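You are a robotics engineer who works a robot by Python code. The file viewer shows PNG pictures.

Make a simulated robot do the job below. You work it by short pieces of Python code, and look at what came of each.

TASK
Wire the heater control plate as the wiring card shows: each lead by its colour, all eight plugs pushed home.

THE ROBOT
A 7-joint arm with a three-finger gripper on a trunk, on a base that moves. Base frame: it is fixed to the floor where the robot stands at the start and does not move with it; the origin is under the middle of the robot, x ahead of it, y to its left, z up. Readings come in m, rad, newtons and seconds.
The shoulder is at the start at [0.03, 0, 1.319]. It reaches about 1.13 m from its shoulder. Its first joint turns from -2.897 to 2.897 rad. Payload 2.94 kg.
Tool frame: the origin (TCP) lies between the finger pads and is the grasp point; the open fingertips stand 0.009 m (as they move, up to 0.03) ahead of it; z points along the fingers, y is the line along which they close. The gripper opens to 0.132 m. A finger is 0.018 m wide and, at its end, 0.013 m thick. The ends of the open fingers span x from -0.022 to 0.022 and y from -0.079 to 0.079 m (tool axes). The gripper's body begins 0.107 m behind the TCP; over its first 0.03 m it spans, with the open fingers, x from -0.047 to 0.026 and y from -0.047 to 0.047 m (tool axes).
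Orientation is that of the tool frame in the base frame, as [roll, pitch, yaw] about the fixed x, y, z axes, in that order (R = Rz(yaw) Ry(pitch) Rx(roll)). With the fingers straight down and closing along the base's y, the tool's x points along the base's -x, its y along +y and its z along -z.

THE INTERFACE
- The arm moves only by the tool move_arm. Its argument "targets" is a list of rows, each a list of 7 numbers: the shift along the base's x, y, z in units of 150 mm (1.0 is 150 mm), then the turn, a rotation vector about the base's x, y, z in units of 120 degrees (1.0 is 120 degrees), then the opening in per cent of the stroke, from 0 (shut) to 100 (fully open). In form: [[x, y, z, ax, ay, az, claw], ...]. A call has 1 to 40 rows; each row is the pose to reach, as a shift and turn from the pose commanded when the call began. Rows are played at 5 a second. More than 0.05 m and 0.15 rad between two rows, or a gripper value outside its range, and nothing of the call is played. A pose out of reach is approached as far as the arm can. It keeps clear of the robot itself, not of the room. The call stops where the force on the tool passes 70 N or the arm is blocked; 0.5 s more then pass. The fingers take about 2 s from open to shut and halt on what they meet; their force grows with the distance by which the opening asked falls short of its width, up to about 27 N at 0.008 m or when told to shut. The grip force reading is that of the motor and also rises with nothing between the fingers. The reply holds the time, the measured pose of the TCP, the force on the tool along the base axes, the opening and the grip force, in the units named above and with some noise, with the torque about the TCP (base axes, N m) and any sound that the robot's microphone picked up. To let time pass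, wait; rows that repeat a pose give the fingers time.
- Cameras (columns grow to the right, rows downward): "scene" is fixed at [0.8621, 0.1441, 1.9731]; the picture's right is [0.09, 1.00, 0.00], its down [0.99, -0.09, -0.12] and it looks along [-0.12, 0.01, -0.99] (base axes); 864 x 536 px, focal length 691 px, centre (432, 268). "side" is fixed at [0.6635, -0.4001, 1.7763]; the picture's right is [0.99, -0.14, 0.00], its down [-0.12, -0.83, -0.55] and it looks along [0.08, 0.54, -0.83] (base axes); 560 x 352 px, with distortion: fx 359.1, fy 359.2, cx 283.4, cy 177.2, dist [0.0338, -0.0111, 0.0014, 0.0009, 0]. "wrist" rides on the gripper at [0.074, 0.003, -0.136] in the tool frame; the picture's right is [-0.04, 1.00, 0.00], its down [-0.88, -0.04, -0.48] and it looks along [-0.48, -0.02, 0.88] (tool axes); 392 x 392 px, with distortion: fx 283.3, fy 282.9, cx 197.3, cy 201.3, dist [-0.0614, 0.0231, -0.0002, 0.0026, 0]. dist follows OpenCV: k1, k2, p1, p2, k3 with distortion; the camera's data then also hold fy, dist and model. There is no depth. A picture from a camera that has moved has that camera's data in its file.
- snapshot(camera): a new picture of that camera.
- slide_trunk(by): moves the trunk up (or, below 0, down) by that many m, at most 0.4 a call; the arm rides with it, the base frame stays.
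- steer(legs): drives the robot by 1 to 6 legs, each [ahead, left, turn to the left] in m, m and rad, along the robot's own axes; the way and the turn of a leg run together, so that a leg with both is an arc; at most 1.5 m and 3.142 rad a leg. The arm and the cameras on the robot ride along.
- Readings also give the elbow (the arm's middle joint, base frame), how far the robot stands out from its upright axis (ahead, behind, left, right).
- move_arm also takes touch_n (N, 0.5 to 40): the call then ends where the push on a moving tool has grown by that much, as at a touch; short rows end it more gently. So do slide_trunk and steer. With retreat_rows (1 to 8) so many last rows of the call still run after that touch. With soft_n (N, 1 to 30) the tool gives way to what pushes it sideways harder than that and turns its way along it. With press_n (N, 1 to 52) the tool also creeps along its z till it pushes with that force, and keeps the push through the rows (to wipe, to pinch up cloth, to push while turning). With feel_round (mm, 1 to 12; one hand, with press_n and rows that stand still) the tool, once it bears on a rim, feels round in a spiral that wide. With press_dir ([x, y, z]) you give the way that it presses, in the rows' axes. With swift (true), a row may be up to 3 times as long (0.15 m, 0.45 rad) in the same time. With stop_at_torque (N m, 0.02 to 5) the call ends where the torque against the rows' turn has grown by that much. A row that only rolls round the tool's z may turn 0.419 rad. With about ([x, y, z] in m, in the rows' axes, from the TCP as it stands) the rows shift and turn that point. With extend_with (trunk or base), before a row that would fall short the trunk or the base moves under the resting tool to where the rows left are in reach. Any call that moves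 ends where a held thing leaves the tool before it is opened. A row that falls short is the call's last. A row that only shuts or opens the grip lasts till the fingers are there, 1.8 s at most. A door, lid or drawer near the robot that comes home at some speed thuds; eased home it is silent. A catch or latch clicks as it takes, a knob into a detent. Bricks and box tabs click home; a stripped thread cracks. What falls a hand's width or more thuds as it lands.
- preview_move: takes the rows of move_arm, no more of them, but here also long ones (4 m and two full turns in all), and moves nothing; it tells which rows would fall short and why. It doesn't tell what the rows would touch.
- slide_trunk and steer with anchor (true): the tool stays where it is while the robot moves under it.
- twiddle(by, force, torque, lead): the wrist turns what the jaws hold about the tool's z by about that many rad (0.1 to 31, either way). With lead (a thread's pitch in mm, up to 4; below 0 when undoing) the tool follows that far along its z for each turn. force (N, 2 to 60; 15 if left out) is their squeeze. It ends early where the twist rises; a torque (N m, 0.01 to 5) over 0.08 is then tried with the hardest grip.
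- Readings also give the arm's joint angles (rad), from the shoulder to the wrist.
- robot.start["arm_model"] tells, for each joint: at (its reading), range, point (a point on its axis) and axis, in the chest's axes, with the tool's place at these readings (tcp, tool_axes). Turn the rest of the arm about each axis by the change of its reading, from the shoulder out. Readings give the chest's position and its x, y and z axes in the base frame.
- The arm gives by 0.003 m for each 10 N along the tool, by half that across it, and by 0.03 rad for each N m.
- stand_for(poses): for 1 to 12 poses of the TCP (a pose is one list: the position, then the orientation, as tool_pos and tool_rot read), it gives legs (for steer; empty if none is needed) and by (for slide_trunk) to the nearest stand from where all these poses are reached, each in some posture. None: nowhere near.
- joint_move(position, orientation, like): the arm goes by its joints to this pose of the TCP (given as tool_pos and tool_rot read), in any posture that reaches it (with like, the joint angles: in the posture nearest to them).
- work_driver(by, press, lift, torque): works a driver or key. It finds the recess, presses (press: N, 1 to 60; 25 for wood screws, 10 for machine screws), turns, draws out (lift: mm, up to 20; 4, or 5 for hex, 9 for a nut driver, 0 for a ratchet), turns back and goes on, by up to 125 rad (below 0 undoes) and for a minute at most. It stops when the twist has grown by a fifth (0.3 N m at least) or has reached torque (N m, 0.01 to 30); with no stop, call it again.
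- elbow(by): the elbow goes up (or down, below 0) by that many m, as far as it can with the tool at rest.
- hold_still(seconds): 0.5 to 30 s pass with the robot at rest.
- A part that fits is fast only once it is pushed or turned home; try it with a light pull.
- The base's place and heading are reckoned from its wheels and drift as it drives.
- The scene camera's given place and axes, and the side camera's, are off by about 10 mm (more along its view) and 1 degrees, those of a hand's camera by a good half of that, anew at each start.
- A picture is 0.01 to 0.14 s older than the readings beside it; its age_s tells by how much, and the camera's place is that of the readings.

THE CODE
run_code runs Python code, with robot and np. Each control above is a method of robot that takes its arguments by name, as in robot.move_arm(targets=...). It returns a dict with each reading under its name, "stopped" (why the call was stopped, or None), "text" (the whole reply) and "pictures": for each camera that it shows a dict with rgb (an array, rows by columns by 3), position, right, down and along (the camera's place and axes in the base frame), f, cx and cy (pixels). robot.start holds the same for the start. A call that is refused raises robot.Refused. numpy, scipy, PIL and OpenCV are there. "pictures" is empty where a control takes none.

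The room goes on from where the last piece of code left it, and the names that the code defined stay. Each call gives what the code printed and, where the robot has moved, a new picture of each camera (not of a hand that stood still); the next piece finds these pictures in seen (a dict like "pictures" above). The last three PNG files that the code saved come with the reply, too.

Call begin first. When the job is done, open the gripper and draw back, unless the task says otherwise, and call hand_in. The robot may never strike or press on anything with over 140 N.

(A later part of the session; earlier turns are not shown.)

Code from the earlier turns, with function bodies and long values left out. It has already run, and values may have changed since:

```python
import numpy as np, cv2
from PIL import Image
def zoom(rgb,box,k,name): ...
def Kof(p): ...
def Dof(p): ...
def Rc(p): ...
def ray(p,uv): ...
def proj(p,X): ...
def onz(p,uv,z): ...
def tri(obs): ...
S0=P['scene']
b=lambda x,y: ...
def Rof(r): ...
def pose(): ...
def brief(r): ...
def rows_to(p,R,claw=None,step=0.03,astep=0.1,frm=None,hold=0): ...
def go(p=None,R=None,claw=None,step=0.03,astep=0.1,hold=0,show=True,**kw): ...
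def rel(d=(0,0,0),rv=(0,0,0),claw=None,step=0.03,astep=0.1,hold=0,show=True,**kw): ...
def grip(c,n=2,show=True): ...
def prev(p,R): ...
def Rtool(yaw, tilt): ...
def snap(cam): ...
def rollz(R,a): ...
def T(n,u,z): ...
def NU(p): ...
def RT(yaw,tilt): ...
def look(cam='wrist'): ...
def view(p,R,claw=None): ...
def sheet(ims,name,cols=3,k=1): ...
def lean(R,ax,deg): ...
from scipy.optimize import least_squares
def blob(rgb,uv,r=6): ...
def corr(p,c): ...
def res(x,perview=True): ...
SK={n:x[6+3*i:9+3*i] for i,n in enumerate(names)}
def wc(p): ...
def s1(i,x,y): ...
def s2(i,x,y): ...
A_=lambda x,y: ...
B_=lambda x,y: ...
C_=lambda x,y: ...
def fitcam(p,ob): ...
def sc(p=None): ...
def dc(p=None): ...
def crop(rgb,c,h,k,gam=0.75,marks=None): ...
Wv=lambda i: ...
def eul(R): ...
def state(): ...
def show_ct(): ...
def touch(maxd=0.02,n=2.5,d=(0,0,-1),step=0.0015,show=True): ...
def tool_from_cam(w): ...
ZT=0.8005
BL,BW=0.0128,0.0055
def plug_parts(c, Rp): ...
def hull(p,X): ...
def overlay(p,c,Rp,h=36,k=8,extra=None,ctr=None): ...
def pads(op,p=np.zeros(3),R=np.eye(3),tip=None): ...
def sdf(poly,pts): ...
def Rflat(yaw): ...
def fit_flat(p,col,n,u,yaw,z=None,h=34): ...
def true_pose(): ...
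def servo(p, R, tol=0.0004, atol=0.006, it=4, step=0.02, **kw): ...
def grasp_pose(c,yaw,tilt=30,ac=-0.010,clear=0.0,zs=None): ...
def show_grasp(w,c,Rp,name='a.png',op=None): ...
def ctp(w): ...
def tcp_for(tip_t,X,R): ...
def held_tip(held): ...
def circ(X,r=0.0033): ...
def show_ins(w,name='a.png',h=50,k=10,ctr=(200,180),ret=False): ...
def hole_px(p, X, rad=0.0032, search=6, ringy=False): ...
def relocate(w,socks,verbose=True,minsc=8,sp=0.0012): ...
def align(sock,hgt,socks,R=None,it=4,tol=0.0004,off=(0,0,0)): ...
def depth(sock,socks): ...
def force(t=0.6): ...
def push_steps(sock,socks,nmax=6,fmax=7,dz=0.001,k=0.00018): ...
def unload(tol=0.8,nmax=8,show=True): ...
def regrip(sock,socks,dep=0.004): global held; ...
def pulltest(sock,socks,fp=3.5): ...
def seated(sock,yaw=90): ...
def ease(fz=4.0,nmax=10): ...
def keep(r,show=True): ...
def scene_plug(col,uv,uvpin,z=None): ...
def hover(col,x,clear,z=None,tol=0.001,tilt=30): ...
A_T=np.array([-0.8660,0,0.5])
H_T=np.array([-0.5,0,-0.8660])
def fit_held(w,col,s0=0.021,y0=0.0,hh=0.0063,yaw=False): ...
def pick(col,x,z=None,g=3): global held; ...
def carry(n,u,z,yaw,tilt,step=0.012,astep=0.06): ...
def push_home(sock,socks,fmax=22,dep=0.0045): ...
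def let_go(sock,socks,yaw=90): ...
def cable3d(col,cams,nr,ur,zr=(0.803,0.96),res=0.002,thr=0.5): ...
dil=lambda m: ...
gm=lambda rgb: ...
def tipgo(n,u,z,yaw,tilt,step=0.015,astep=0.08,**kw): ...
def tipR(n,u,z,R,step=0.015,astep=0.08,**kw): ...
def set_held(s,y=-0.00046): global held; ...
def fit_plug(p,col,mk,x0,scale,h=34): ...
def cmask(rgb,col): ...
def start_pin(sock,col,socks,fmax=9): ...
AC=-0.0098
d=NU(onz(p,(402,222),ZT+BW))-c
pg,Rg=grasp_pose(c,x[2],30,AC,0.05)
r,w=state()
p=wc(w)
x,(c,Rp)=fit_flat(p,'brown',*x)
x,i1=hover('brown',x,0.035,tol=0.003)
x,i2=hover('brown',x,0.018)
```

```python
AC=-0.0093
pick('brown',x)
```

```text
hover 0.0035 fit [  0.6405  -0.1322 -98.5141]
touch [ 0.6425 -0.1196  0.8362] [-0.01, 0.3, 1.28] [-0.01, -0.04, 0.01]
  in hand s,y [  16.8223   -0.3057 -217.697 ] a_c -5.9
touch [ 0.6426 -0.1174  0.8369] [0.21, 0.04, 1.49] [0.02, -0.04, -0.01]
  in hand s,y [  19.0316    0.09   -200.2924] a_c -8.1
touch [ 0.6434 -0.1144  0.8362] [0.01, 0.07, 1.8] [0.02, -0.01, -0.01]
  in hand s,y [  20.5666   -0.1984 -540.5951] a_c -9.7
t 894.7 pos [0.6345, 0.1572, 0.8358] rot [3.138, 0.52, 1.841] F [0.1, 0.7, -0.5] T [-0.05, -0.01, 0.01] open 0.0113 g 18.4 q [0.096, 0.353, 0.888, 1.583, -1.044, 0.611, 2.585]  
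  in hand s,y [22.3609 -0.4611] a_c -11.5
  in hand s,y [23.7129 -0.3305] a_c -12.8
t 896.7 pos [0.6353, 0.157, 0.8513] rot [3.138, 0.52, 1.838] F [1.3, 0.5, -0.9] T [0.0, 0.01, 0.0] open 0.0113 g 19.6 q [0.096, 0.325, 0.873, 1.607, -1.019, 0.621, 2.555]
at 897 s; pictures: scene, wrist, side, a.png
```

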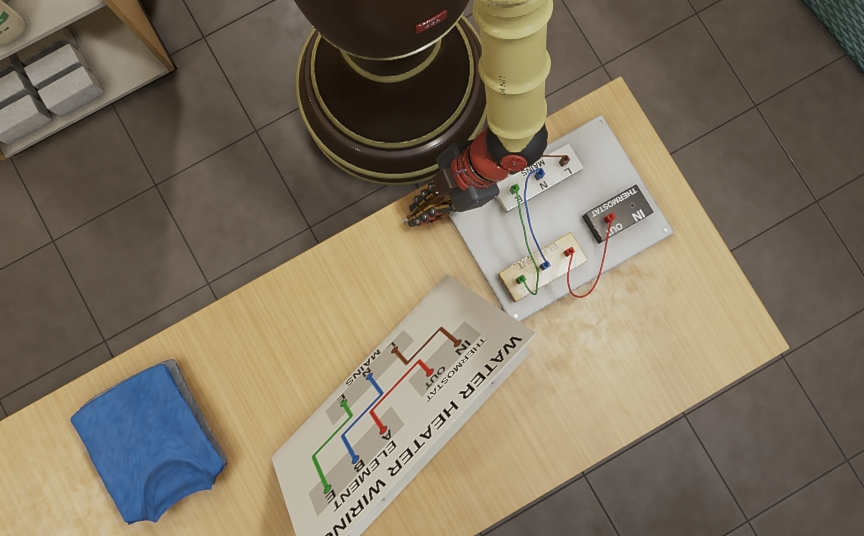

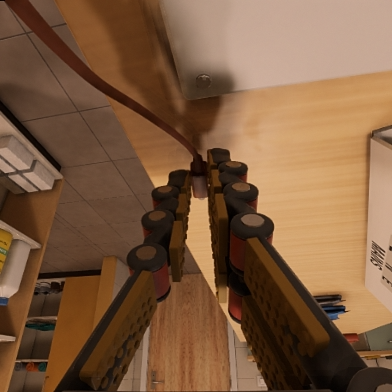

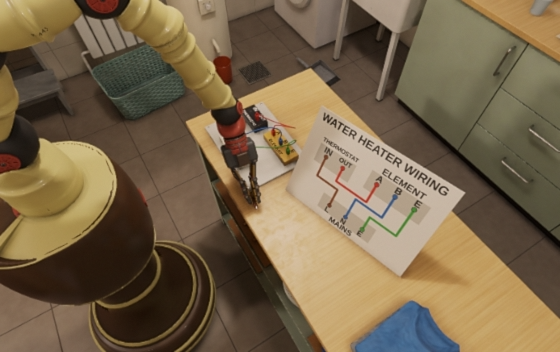

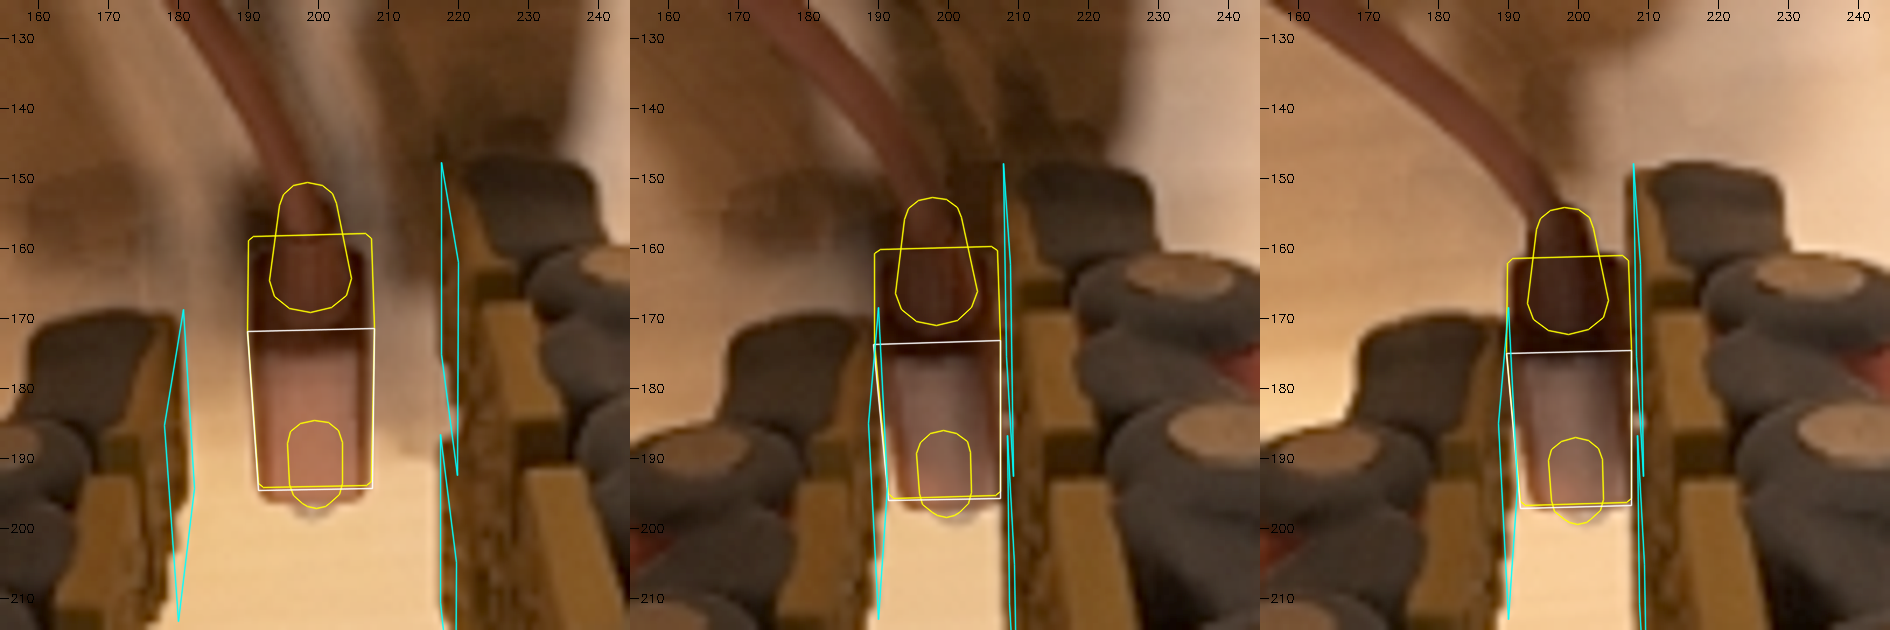

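```python
rel((0,0,-0.011),step=0.004,show=False)
touch(0.008,n=2.0,step=0.001)
grip(17,3,show=False)
pt,Rt=pose();rel((0,0,0.002),show=False);rel(Rt@(A_T*0.0025),show=False)
touch(0.007,n=2.0,step=0.001)
r,w=state();i1=crop(w['rgb'],(200,170),45,7)
grip(3,3);rel((0,0,0.015),step=0.005,show=False);r,w=state();xs,held=fit_held(w,'brown')
sheet([i1,overlay(ctp(w),*held,45,7,pads(r['opening']),ctr=(200,170))],'a.png',2)
```

```text
touch [ 0.6438 -0.1165  0.8347] [0.28, 0.07, 0.31] [-0.03, 0.01, -0.01]
touch [ 0.6414 -0.1178  0.8358] [-0.03, -0.53, 2.48] [0.01, -0.02, -0.02]
t 906.3 pos [0.634, 0.1534, 0.8358] rot [3.141, 0.523, 1.84] F [-0.5, 0.8, -0.2] T [-0.01, 0.03, -0.02] open 0.0109 g 19.8 q [0.101, 0.349, 0.895, 1.578, -1.045, 0.613, 2.58]  
  in hand s,y [21.2074 -0.2041] a_c -10.3
at 908 s; pictures: scene, wrist, side, a.png
```

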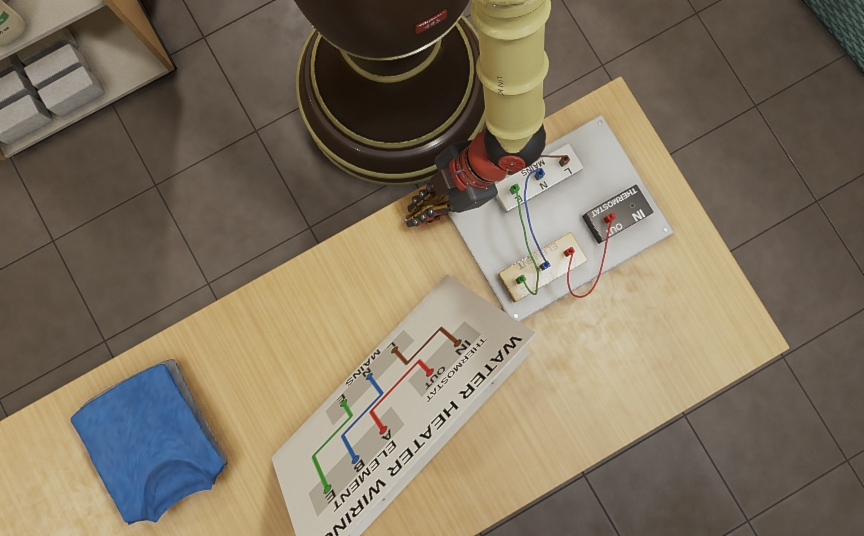

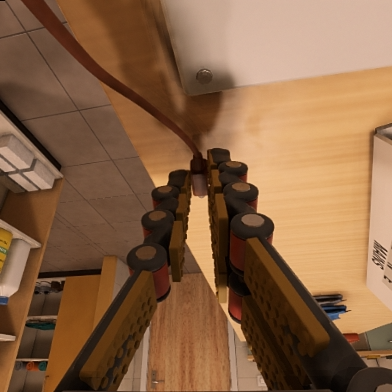

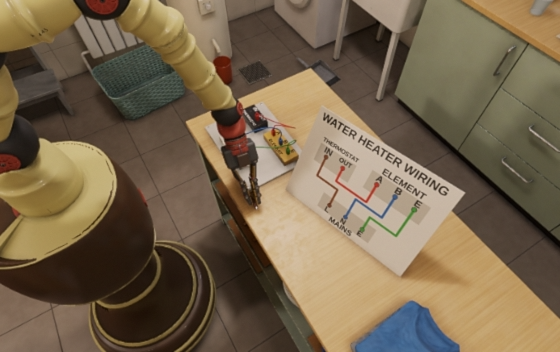

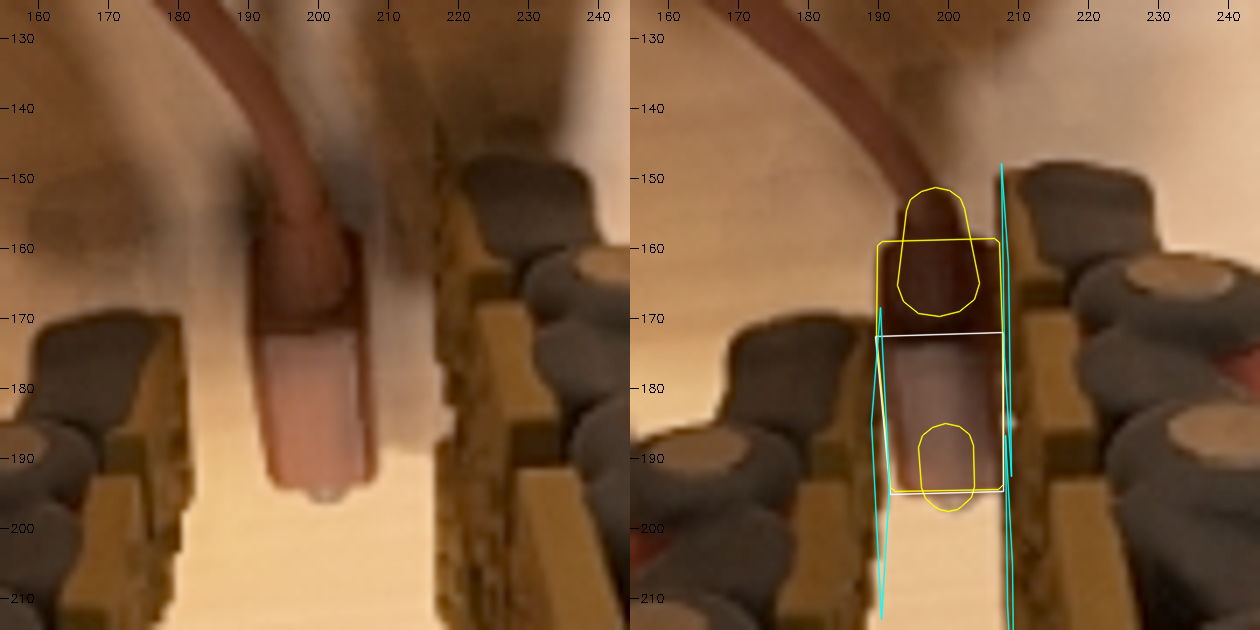

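```python
set_held(0.0212,-0.0004)
carry(0.635,-0.11,0.89,-95,20)
carry(0.635,-0.02,0.98,-80,10);s1_=snap('side')
carry(0.68,0.09,1.04,-40,0);s2_=snap('side')
carry(0.75,0.17,1.03,20,0);s3_=snap('side')
carry(0.79,0.20,0.97,70,-20);s4_=snap('side')
carry(0.808,0.20,0.92,90,-45)
carry(0.809,0.19,0.874,90,-60)
sheet([q['rgb'][20:220,130:330] for q in(s1_,s2_,s3_,s4_)],'b.png',4,2.3)
r,w=state();show_ins(w,h=70,k=7,ctr=(200,200))
```

```text
carry [ 0.6362 -0.1103  0.8894] [0.0, -0.7, -0.5] 0.0109 [0.106, 0.178, 0.721, 1.799, -0.702, 0.545, 2.173] 
carry [ 0.634  -0.0191  0.9797] [0.8, 0.0, -0.6] 0.0109 [0.019, 0.014, 0.541, 1.972, -0.307, 0.599, 1.628] 
carry [0.6805 0.0899 1.0398] [-0.3, 0.0, -1.0] 0.0109 [-0.086, 0.044, 0.417, 1.88, 0.0, 0.794, 0.785] 
carry [0.7492 0.1702 1.0298] [0.1, -0.2, 0.2] 0.0109 [-0.185, 0.216, 0.389, 1.682, 0.003, 0.855, -0.169] 
carry [0.7911 0.2003 0.9704] [-0.7, -0.4, -0.4] 0.0109 [-0.339, 0.559, 0.325, 1.381, -0.298, 1.117, -0.717] 
carry [0.806  0.1996 0.9186] [-0.6, -0.4, 0.4] 0.0109 [-0.511, 0.791, 0.332, 1.241, -0.698, 1.295, -0.681] 
carry [0.8098 0.1906 0.8757] [-0.2, 0.6, 0.1] 0.0109 [-0.562, 1.035, 0.307, 1.066, -0.824, 1.508, -0.597]
at 929 s; pictures: scene, wrist, side, b.png, a.png
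```

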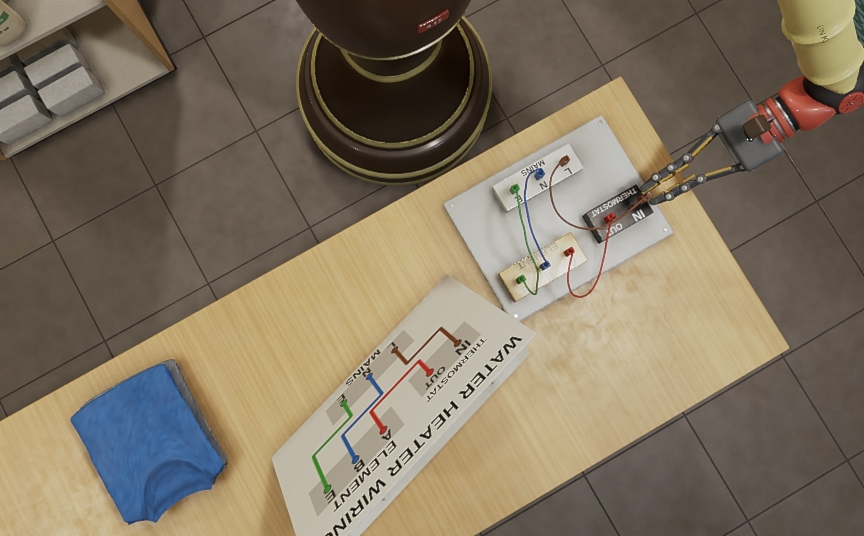

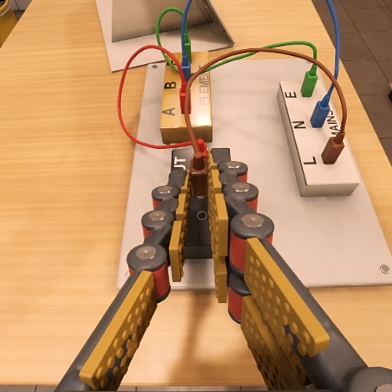

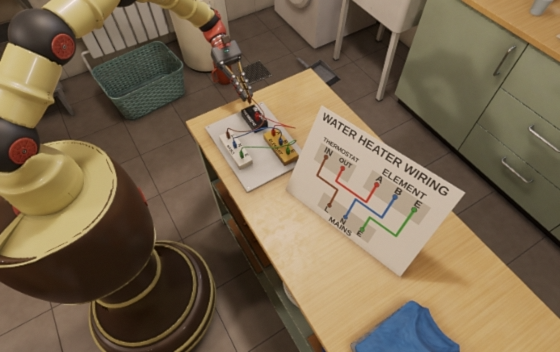

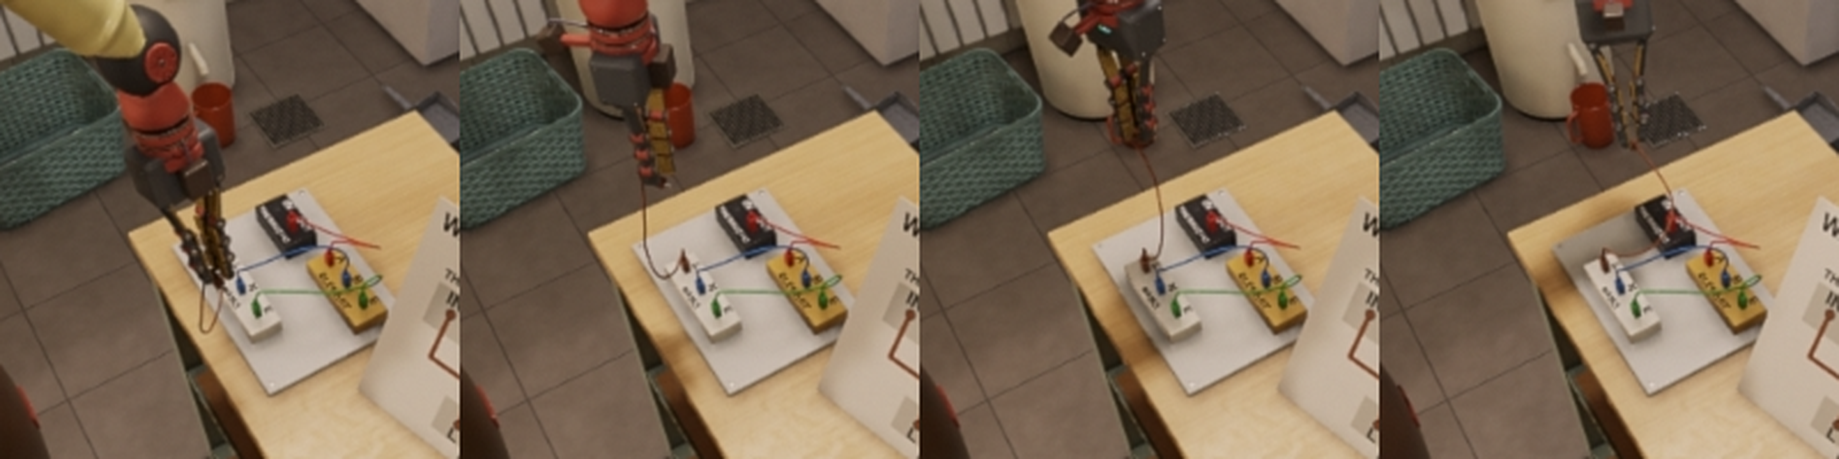

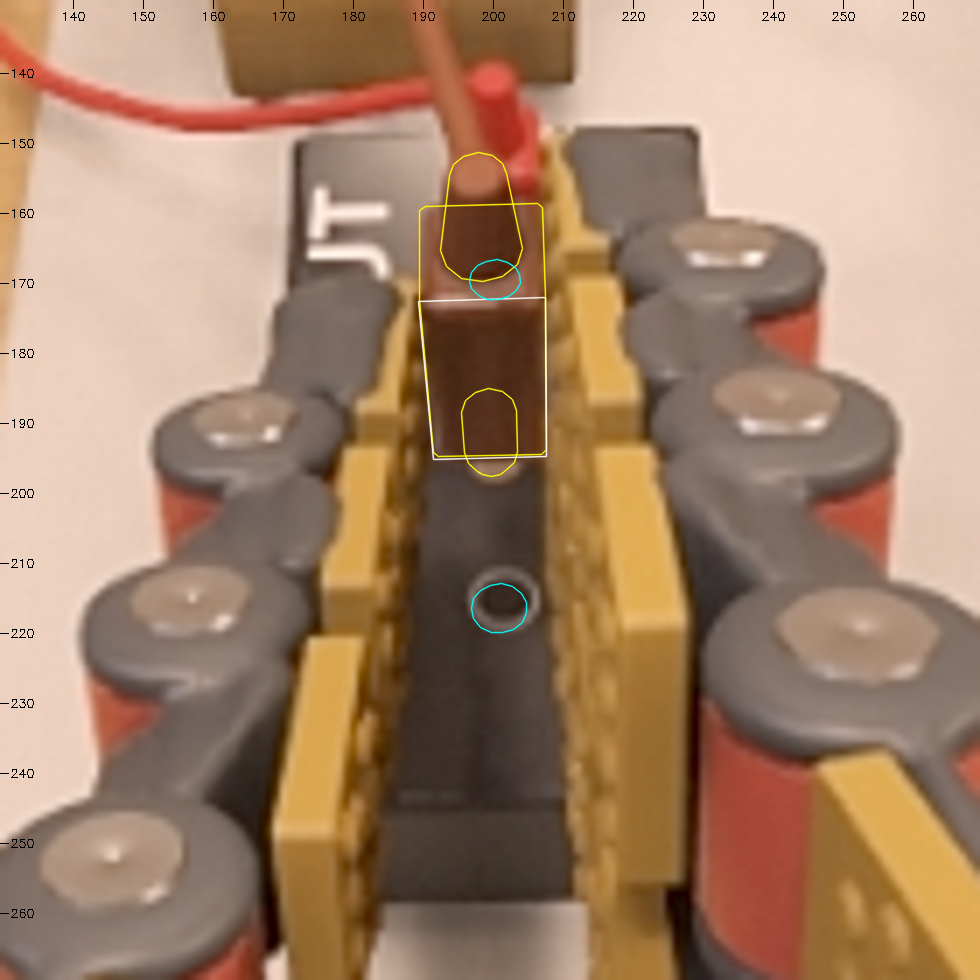

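```python
held=(held[0]+H_T*0.0003,held[1])
start_pin('IN','brown',[])
```

```text
IN [201.6 215.1] [ 0.8 -1.2] 35
err [ 0.7897  1.6898 15.9713]
err [ 0.1802 -0.0873 -0.6701]
   IN [200.4 206.8] [ 0.6 -2. ] 36
err [ 0.1711 -0.0704  7.4199]
err [-0.308   0.1617 -0.4264]
shift [-0.5727 -1.2246  0.7441]
touch [0.809  0.2175 0.8817] [2.48, 0.92, -0.37] [0.05, -0.08, 0.08]
tip rel socket mm [ 0.  -0.2 -1.4] finger clear 4.6 F [ 2.6  0.4 -0.6] open 0.0109 19.8
[0.8092 0.2175 0.8812] tip rel socket mm [ 1.5  1.  -0.9] finger clear 5.1 F [-1.2 -0.6  2.8] open 0.0109 19.5
[0.8086 0.2183 0.8785] tip rel socket mm [ 0.5  1.7 -2.4] finger clear 3.6 F [ 0.9 -0.4  4. ] open 0.0109 19.6
[0.8086 0.2184 0.8784] tip rel socket mm [ 0.1  0.9 -3.4] finger clear 2.6 F [ 0.3 -1.4  4.1] open 0.0109 19.8
[0.8087 0.2186 0.8774] tip rel socket mm [ 0.2  2.3 -3.5] finger clear 2.5 F [-1.2  0.1  6.6] open 0.0109 20.0
[0.81   0.2187 0.8777] tip rel socket mm [ 1.1  0.9 -3.9] finger clear 2.0 F [-0.5 -0.7  8. ] open 0.0109 19.9
[0.81   0.2188 0.8775] tip rel socket mm [ 1.3  1.4 -4.4] finger clear 1.5 F [-0.4  0.2  9.1] open 0.0109 19.7
at 945 s; pictures: scene, wrist, side, a.png
```

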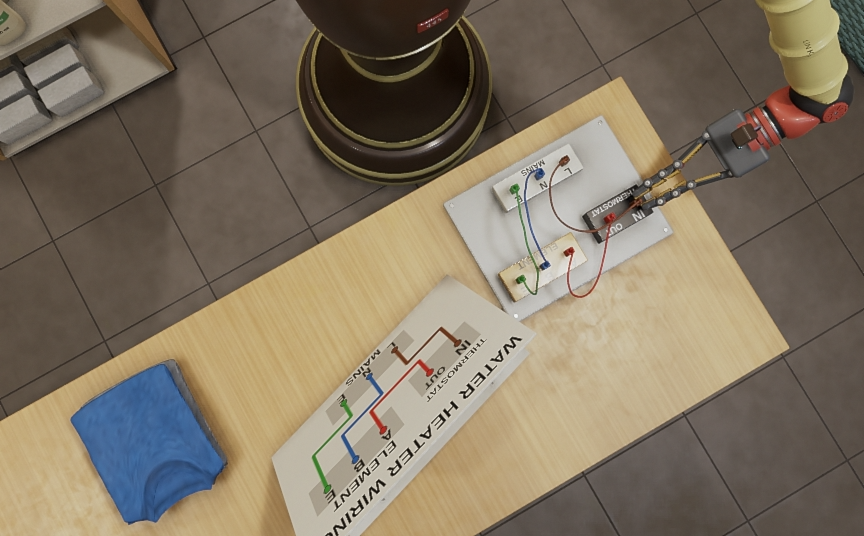

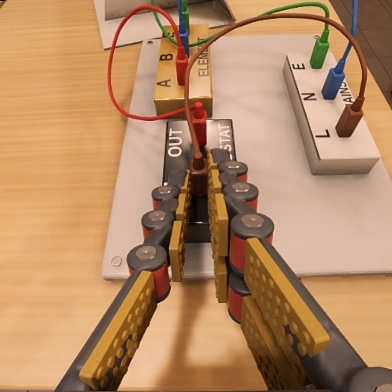

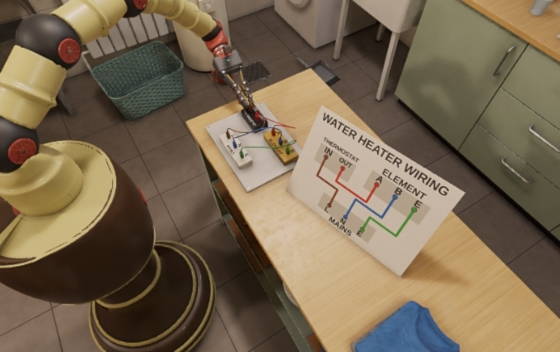

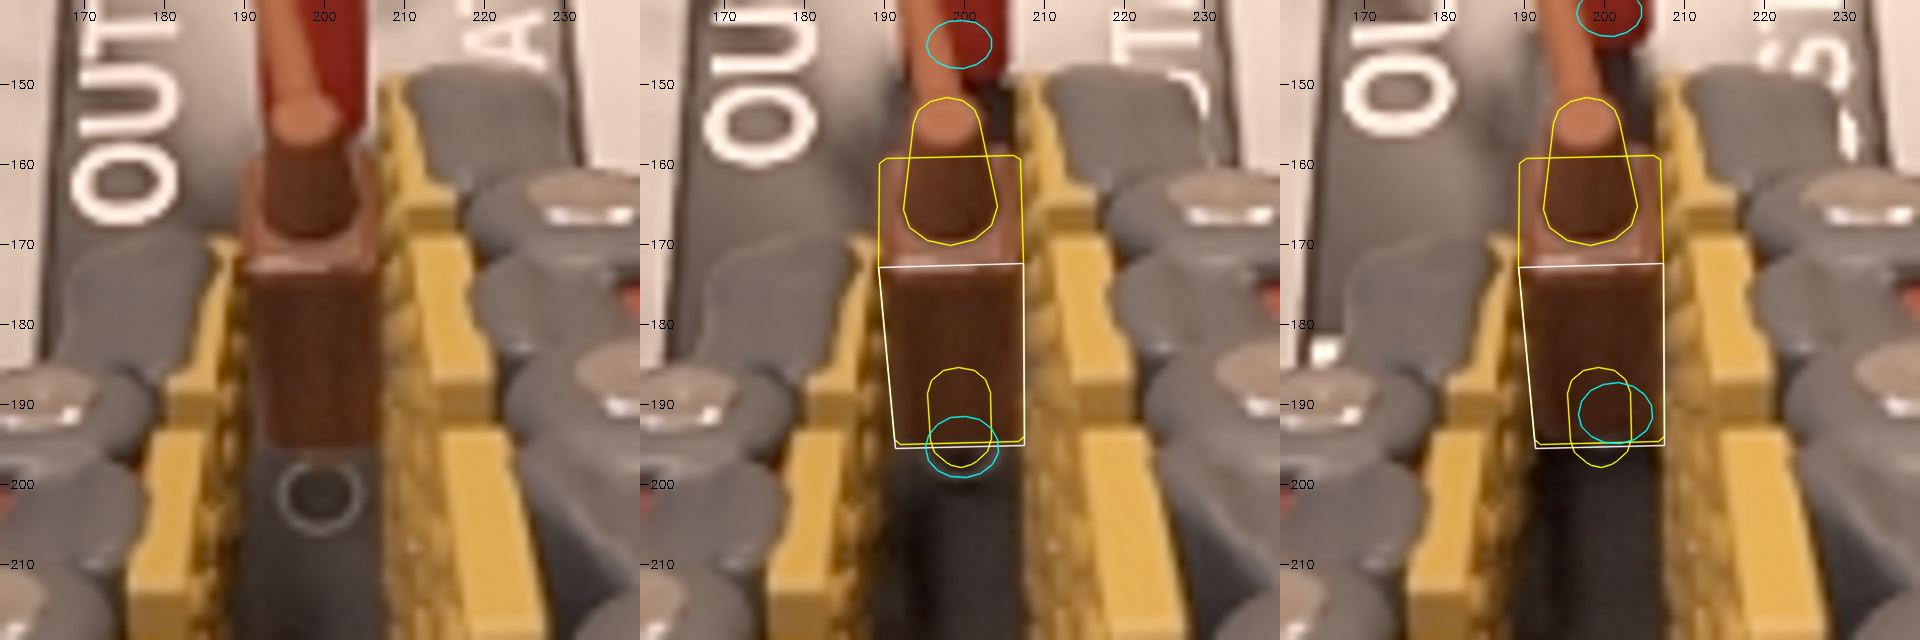

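```python
for k in SK: SK[k]=SK[k]+T(0.0006,0.001,0)
push_home('IN',[])
let_go('IN',[])
```

```text
eased [1.69 2.   0.06]
tip rel socket mm [ 0.4 -1.4 -4.4] finger clear 1.7 F [-0.4 -0.   0.5] open 0.0178 0.1
  regrip err [ 0.5 12.2 -7.5]
  regrip err [0.5 2.5 0. ]
  regrip err [ 0.  -0.2  0.1]
tip rel socket mm [-1.  -1.3 -4.5] finger clear 9.3 F [ 0.7 -2.5  0.2] open 0.0112 26.7
[0.8091 0.2034 0.8856] tip rel socket mm [-1.9  0.2 -4.4] finger clear 9.4 F [ 0.2 -2.6  4.6] open 0.0112 27.0
[0.8091 0.2035 0.8856] tip rel socket mm [-0.9 -0.6 -4.8] finger clear 9.0 F [-2.2 -1.1  9.8] open 0.0112 27.7
[0.8079 0.2033 0.8832] tip rel socket mm [-0.5 -0.5 -7.5] finger clear 6.3 F [ 0.8 -0.2  7.9] open 0.0112 26.6
   >> heard: snap
   >> heard: snap
[0.8086 0.2032 0.8807] tip rel socket mm [ 0.1 -1.4 -8.2] finger clear 5.6 F [-2.  -1.1  8.7] open 0.0112 26.3
[0.8086 0.2032 0.8807] tip rel socket mm [-1.1  0.3 -8.2] finger clear 5.6 F [-0.1 -1.  11.8] open 0.0112 27.3
[0.8085 0.2032 0.8807] tip rel socket mm [-0.7 -1.6 -9. ] finger clear 4.8 F [-1.1 -1.7 16.9] open 0.0112 27.1
[0.8086 0.2034 0.8806] tip rel socket mm [-0.8 -1.4 -8.8] finger clear 4.9 F [-1.8 -2.5 22.2] open 0.0112 26.8
eased [1.75 1.98 3.99]
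at 969 s; pictures: scene, wrist, side, b.png, a.png
```

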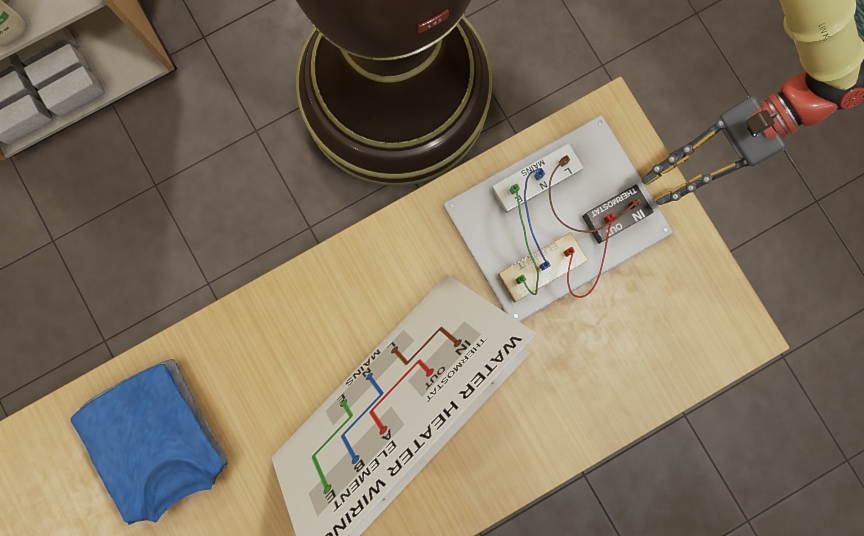

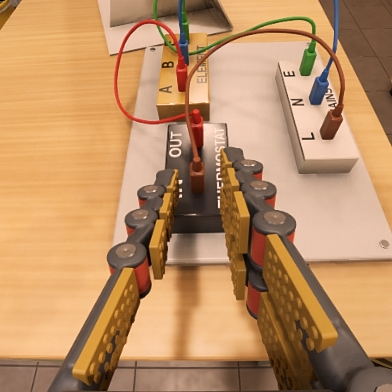

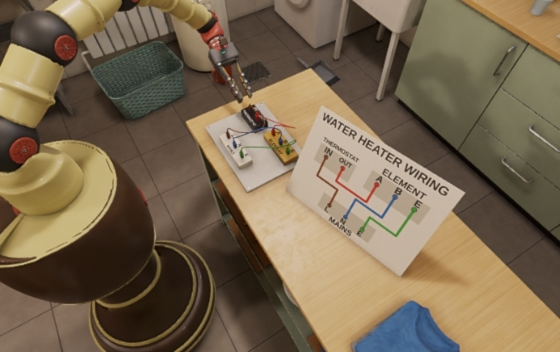

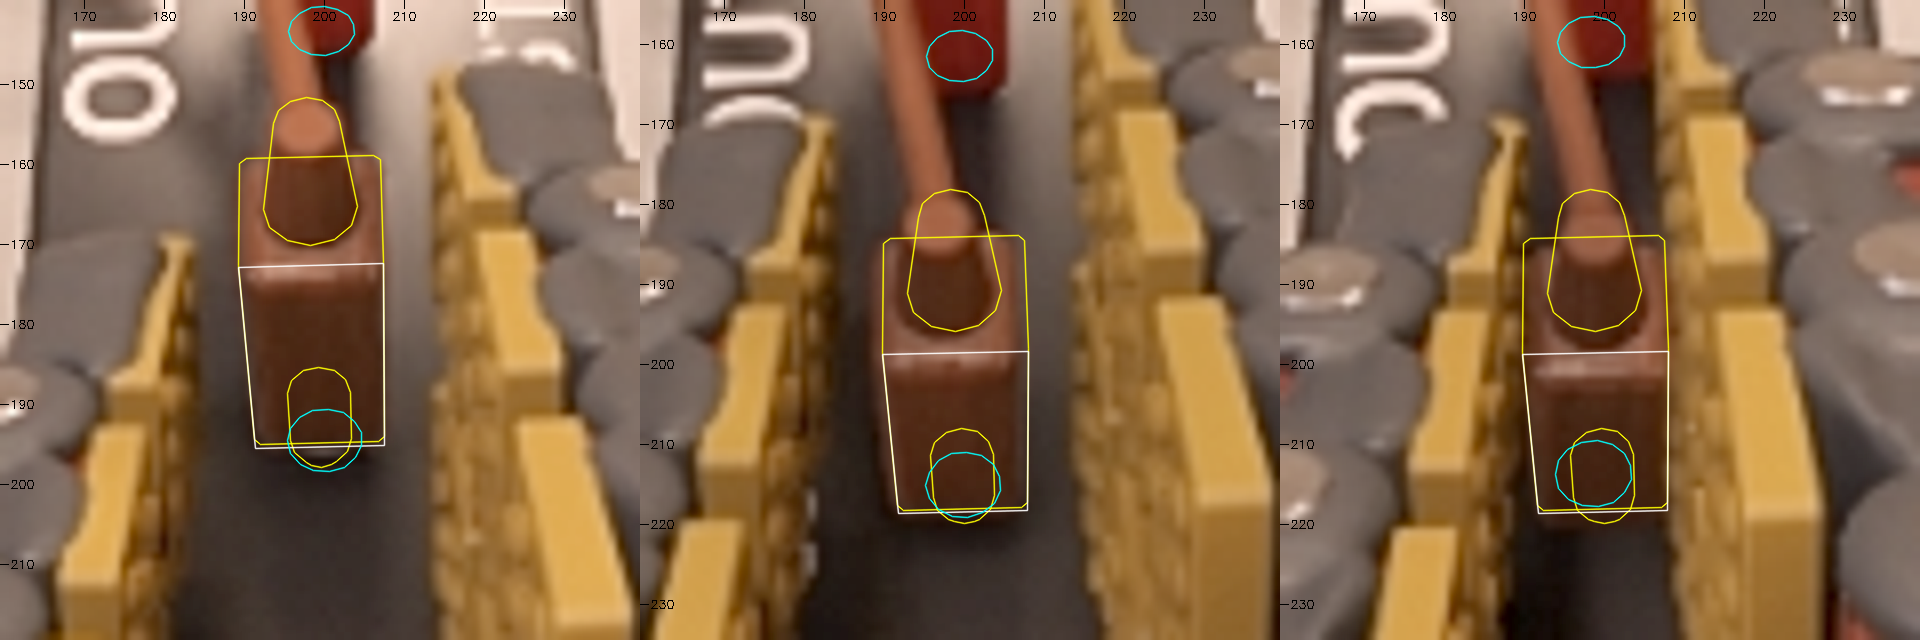

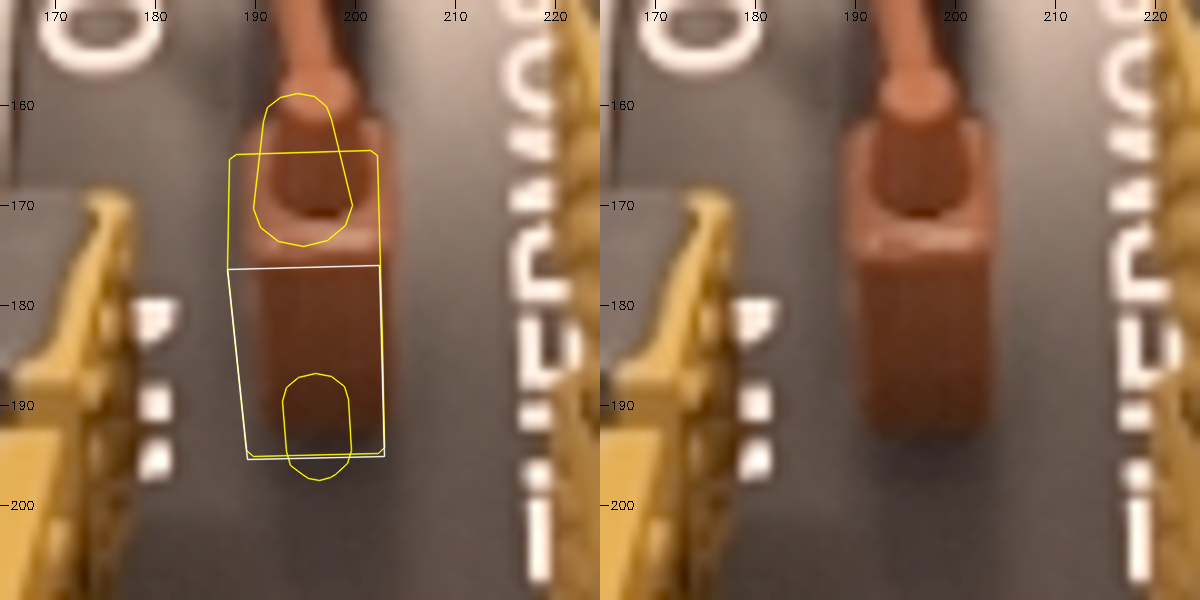

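```python
rel(T(0,0.05,0.05),show=False)
F_=[]
go(T(0.78,0.33,1.03),RT(45,-10),claw=100,show=False)
go(T(0.76,0.33,1.0),RT(-45,10),show=False)
tipR(0.75,0.28,0.87,RT(-90,35));F_.append(state()[1])
tipR(0.75,0.30,1.05,RT(-60,10))
tipR(0.66,0.10,1.06,RT(0,0))
tipR(0.66,-0.14,1.04,RT(60,10))
tipR(0.67,-0.14,0.865,RT(60,30));F_.append(state()[1])
def plugsheet(w,socks,h=28,k=7):
    p=wc(w);return [crop(w['rgb'],proj(p,SK[s]+[0,0,0.012])[0],h,k) for s in socks]
sheet([q['rgb'] for q in F_],'a.png',2,2.2)
sheet(plugsheet(F_[0],['L','N','IN','OUT'])+plugsheet(F_[1],['E','E2','B','A']),'b.png',4)
```

```text
tip [0.7492 0.2806 0.871 ] [-0.8, -0.5, -0.1] 
tip [0.7513 0.301  1.0499] [-0.1, 0.0, 0.3] 
tip [0.6593 0.0976 1.061 ] [0.1, 1.0, 0.6] 
tip [ 0.6591 -0.1395  1.039 ] [0.6, 0.0, 0.0] 
tip [ 0.6709 -0.1392  0.8676] [0.6, 0.5, 0.3]
at 995 s; pictures: scene, wrist, side, a.png, b.png
```

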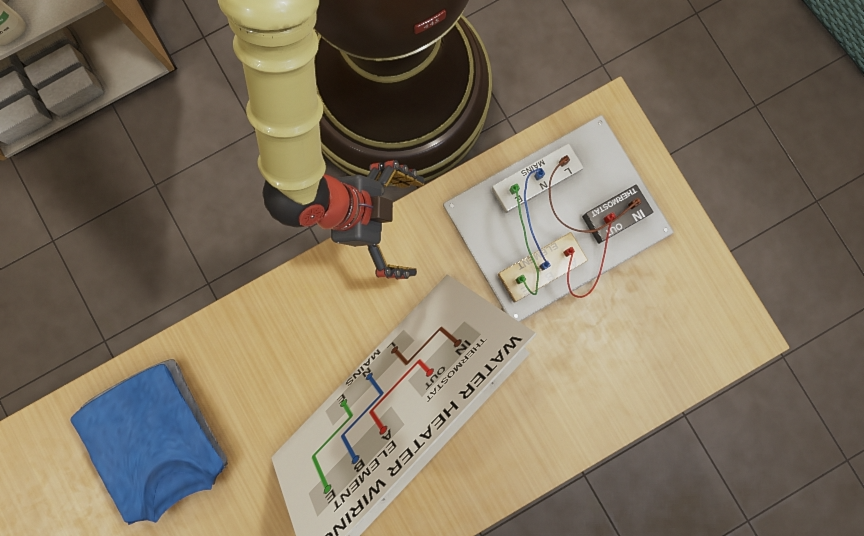

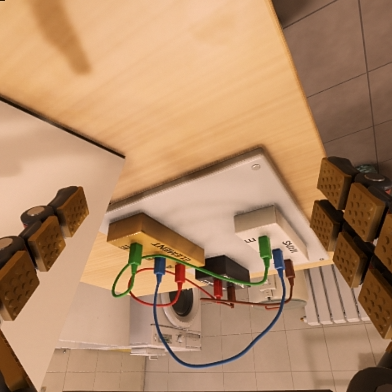

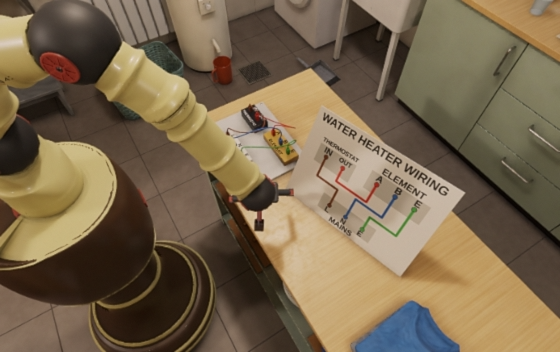

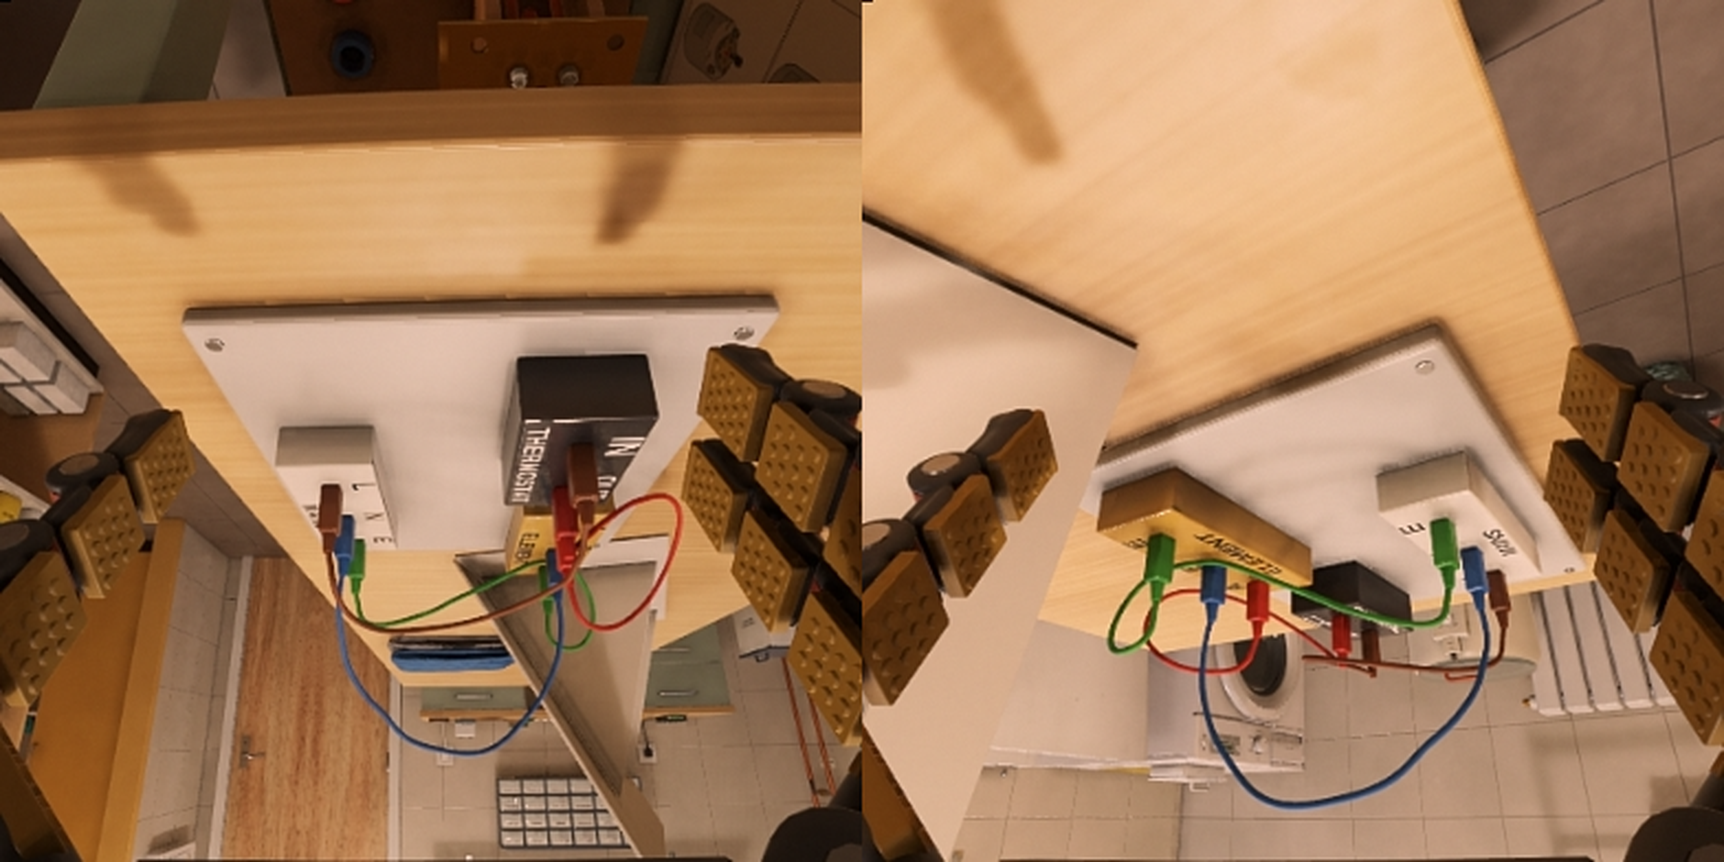

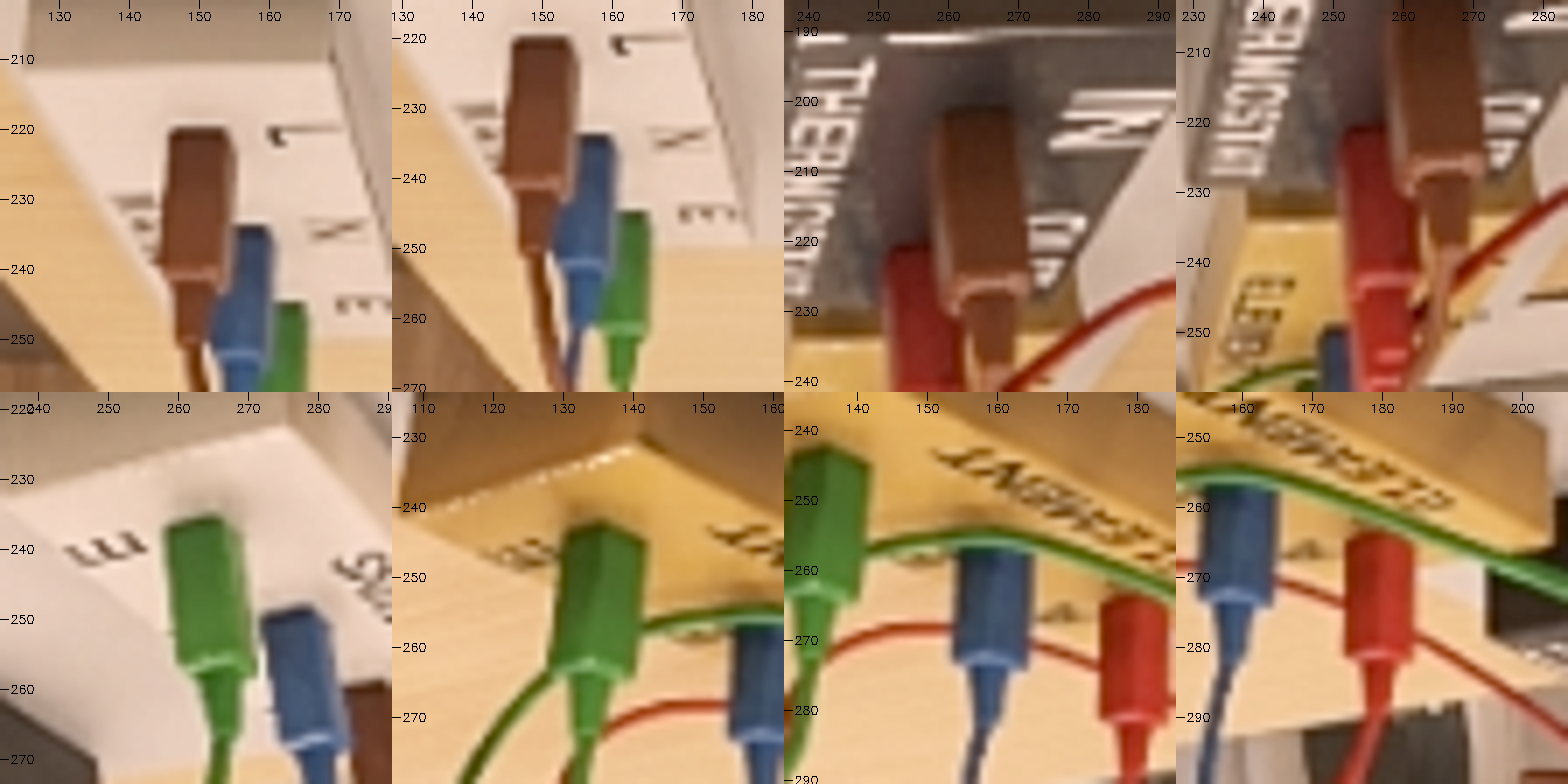

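```python
def pnp(w,ob):
    f=lambda c:np.concatenate([((proj(wc(corr(w,c)),[a for a,_ in ob])-np.array([b for _,b in ob]))/0.4).ravel(),c/np.array([.002]*3+[.003]*3)])
    return corr(w,least_squares(f,np.zeros(6),x_scale=1e-3).x)
px=lambda x,y:((x+.5)/2.2-.5,(y+.5)/2.2-.5)
wa=pnp(F_[0],[(SK['s2'],px(215,344)),(SK['s4'],px(744,332))]);wb=pnp(F_[1],[(SK['s1'],px(1424-862,366)),(SK['s2'],px(1568-862,570))])
sheet([overlay(wc(wa),*seated(s),22,9) for s in('L','N','IN','OUT')]+[overlay(wc(wb),*seated(s),22,9) for s in('E','E2','B','A')],'b.png',4)
tipR(0.64,-0.16,1.05,RT(50,15))
go(T(0.60,-0.15,1.15),RT(0,0),claw=100,show=False)
r=keep(robot.steer(legs=[[-0.15,0,0]]))
r=keep(robot.hold_still(seconds=3))
e=snap('scene')['rgb']
Image.fromarray(np.hstack([((e.astype(float)+S0['rgb'])/2).astype(np.uint8)])).save('a.png')
zoom(e,(430,100,700,330),4,'c.png')
```

```text
tip [ 0.6397 -0.1588  1.0498] [0.6, 0.4, -0.6] 
t 1002.8 pos [0.4763, 0.0475, 1.1496] rot [3.141, -0.001, -2.726] F [0.1, 0.5, 0.9] T [-0.05, 0.02, -0.03] open 0.1316 g 0.1 q [0.476, -0.098, 0.466, 1.817, 0.0, 0.956, -0.475]  
t 1005.8 pos [0.4762, 0.0475, 1.1498] rot [3.141, -0.001, -2.726] F [-0.5, -0.1, -0.5] T [0.0, 0.01, 0.03] open 0.1316 g 0.1 q [0.478, -0.099, 0.466, 1.817, 0.0, 0.956, -0.476]
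at 1006 s; pictures: scene, wrist, side, b.png, a.png, c.png
```

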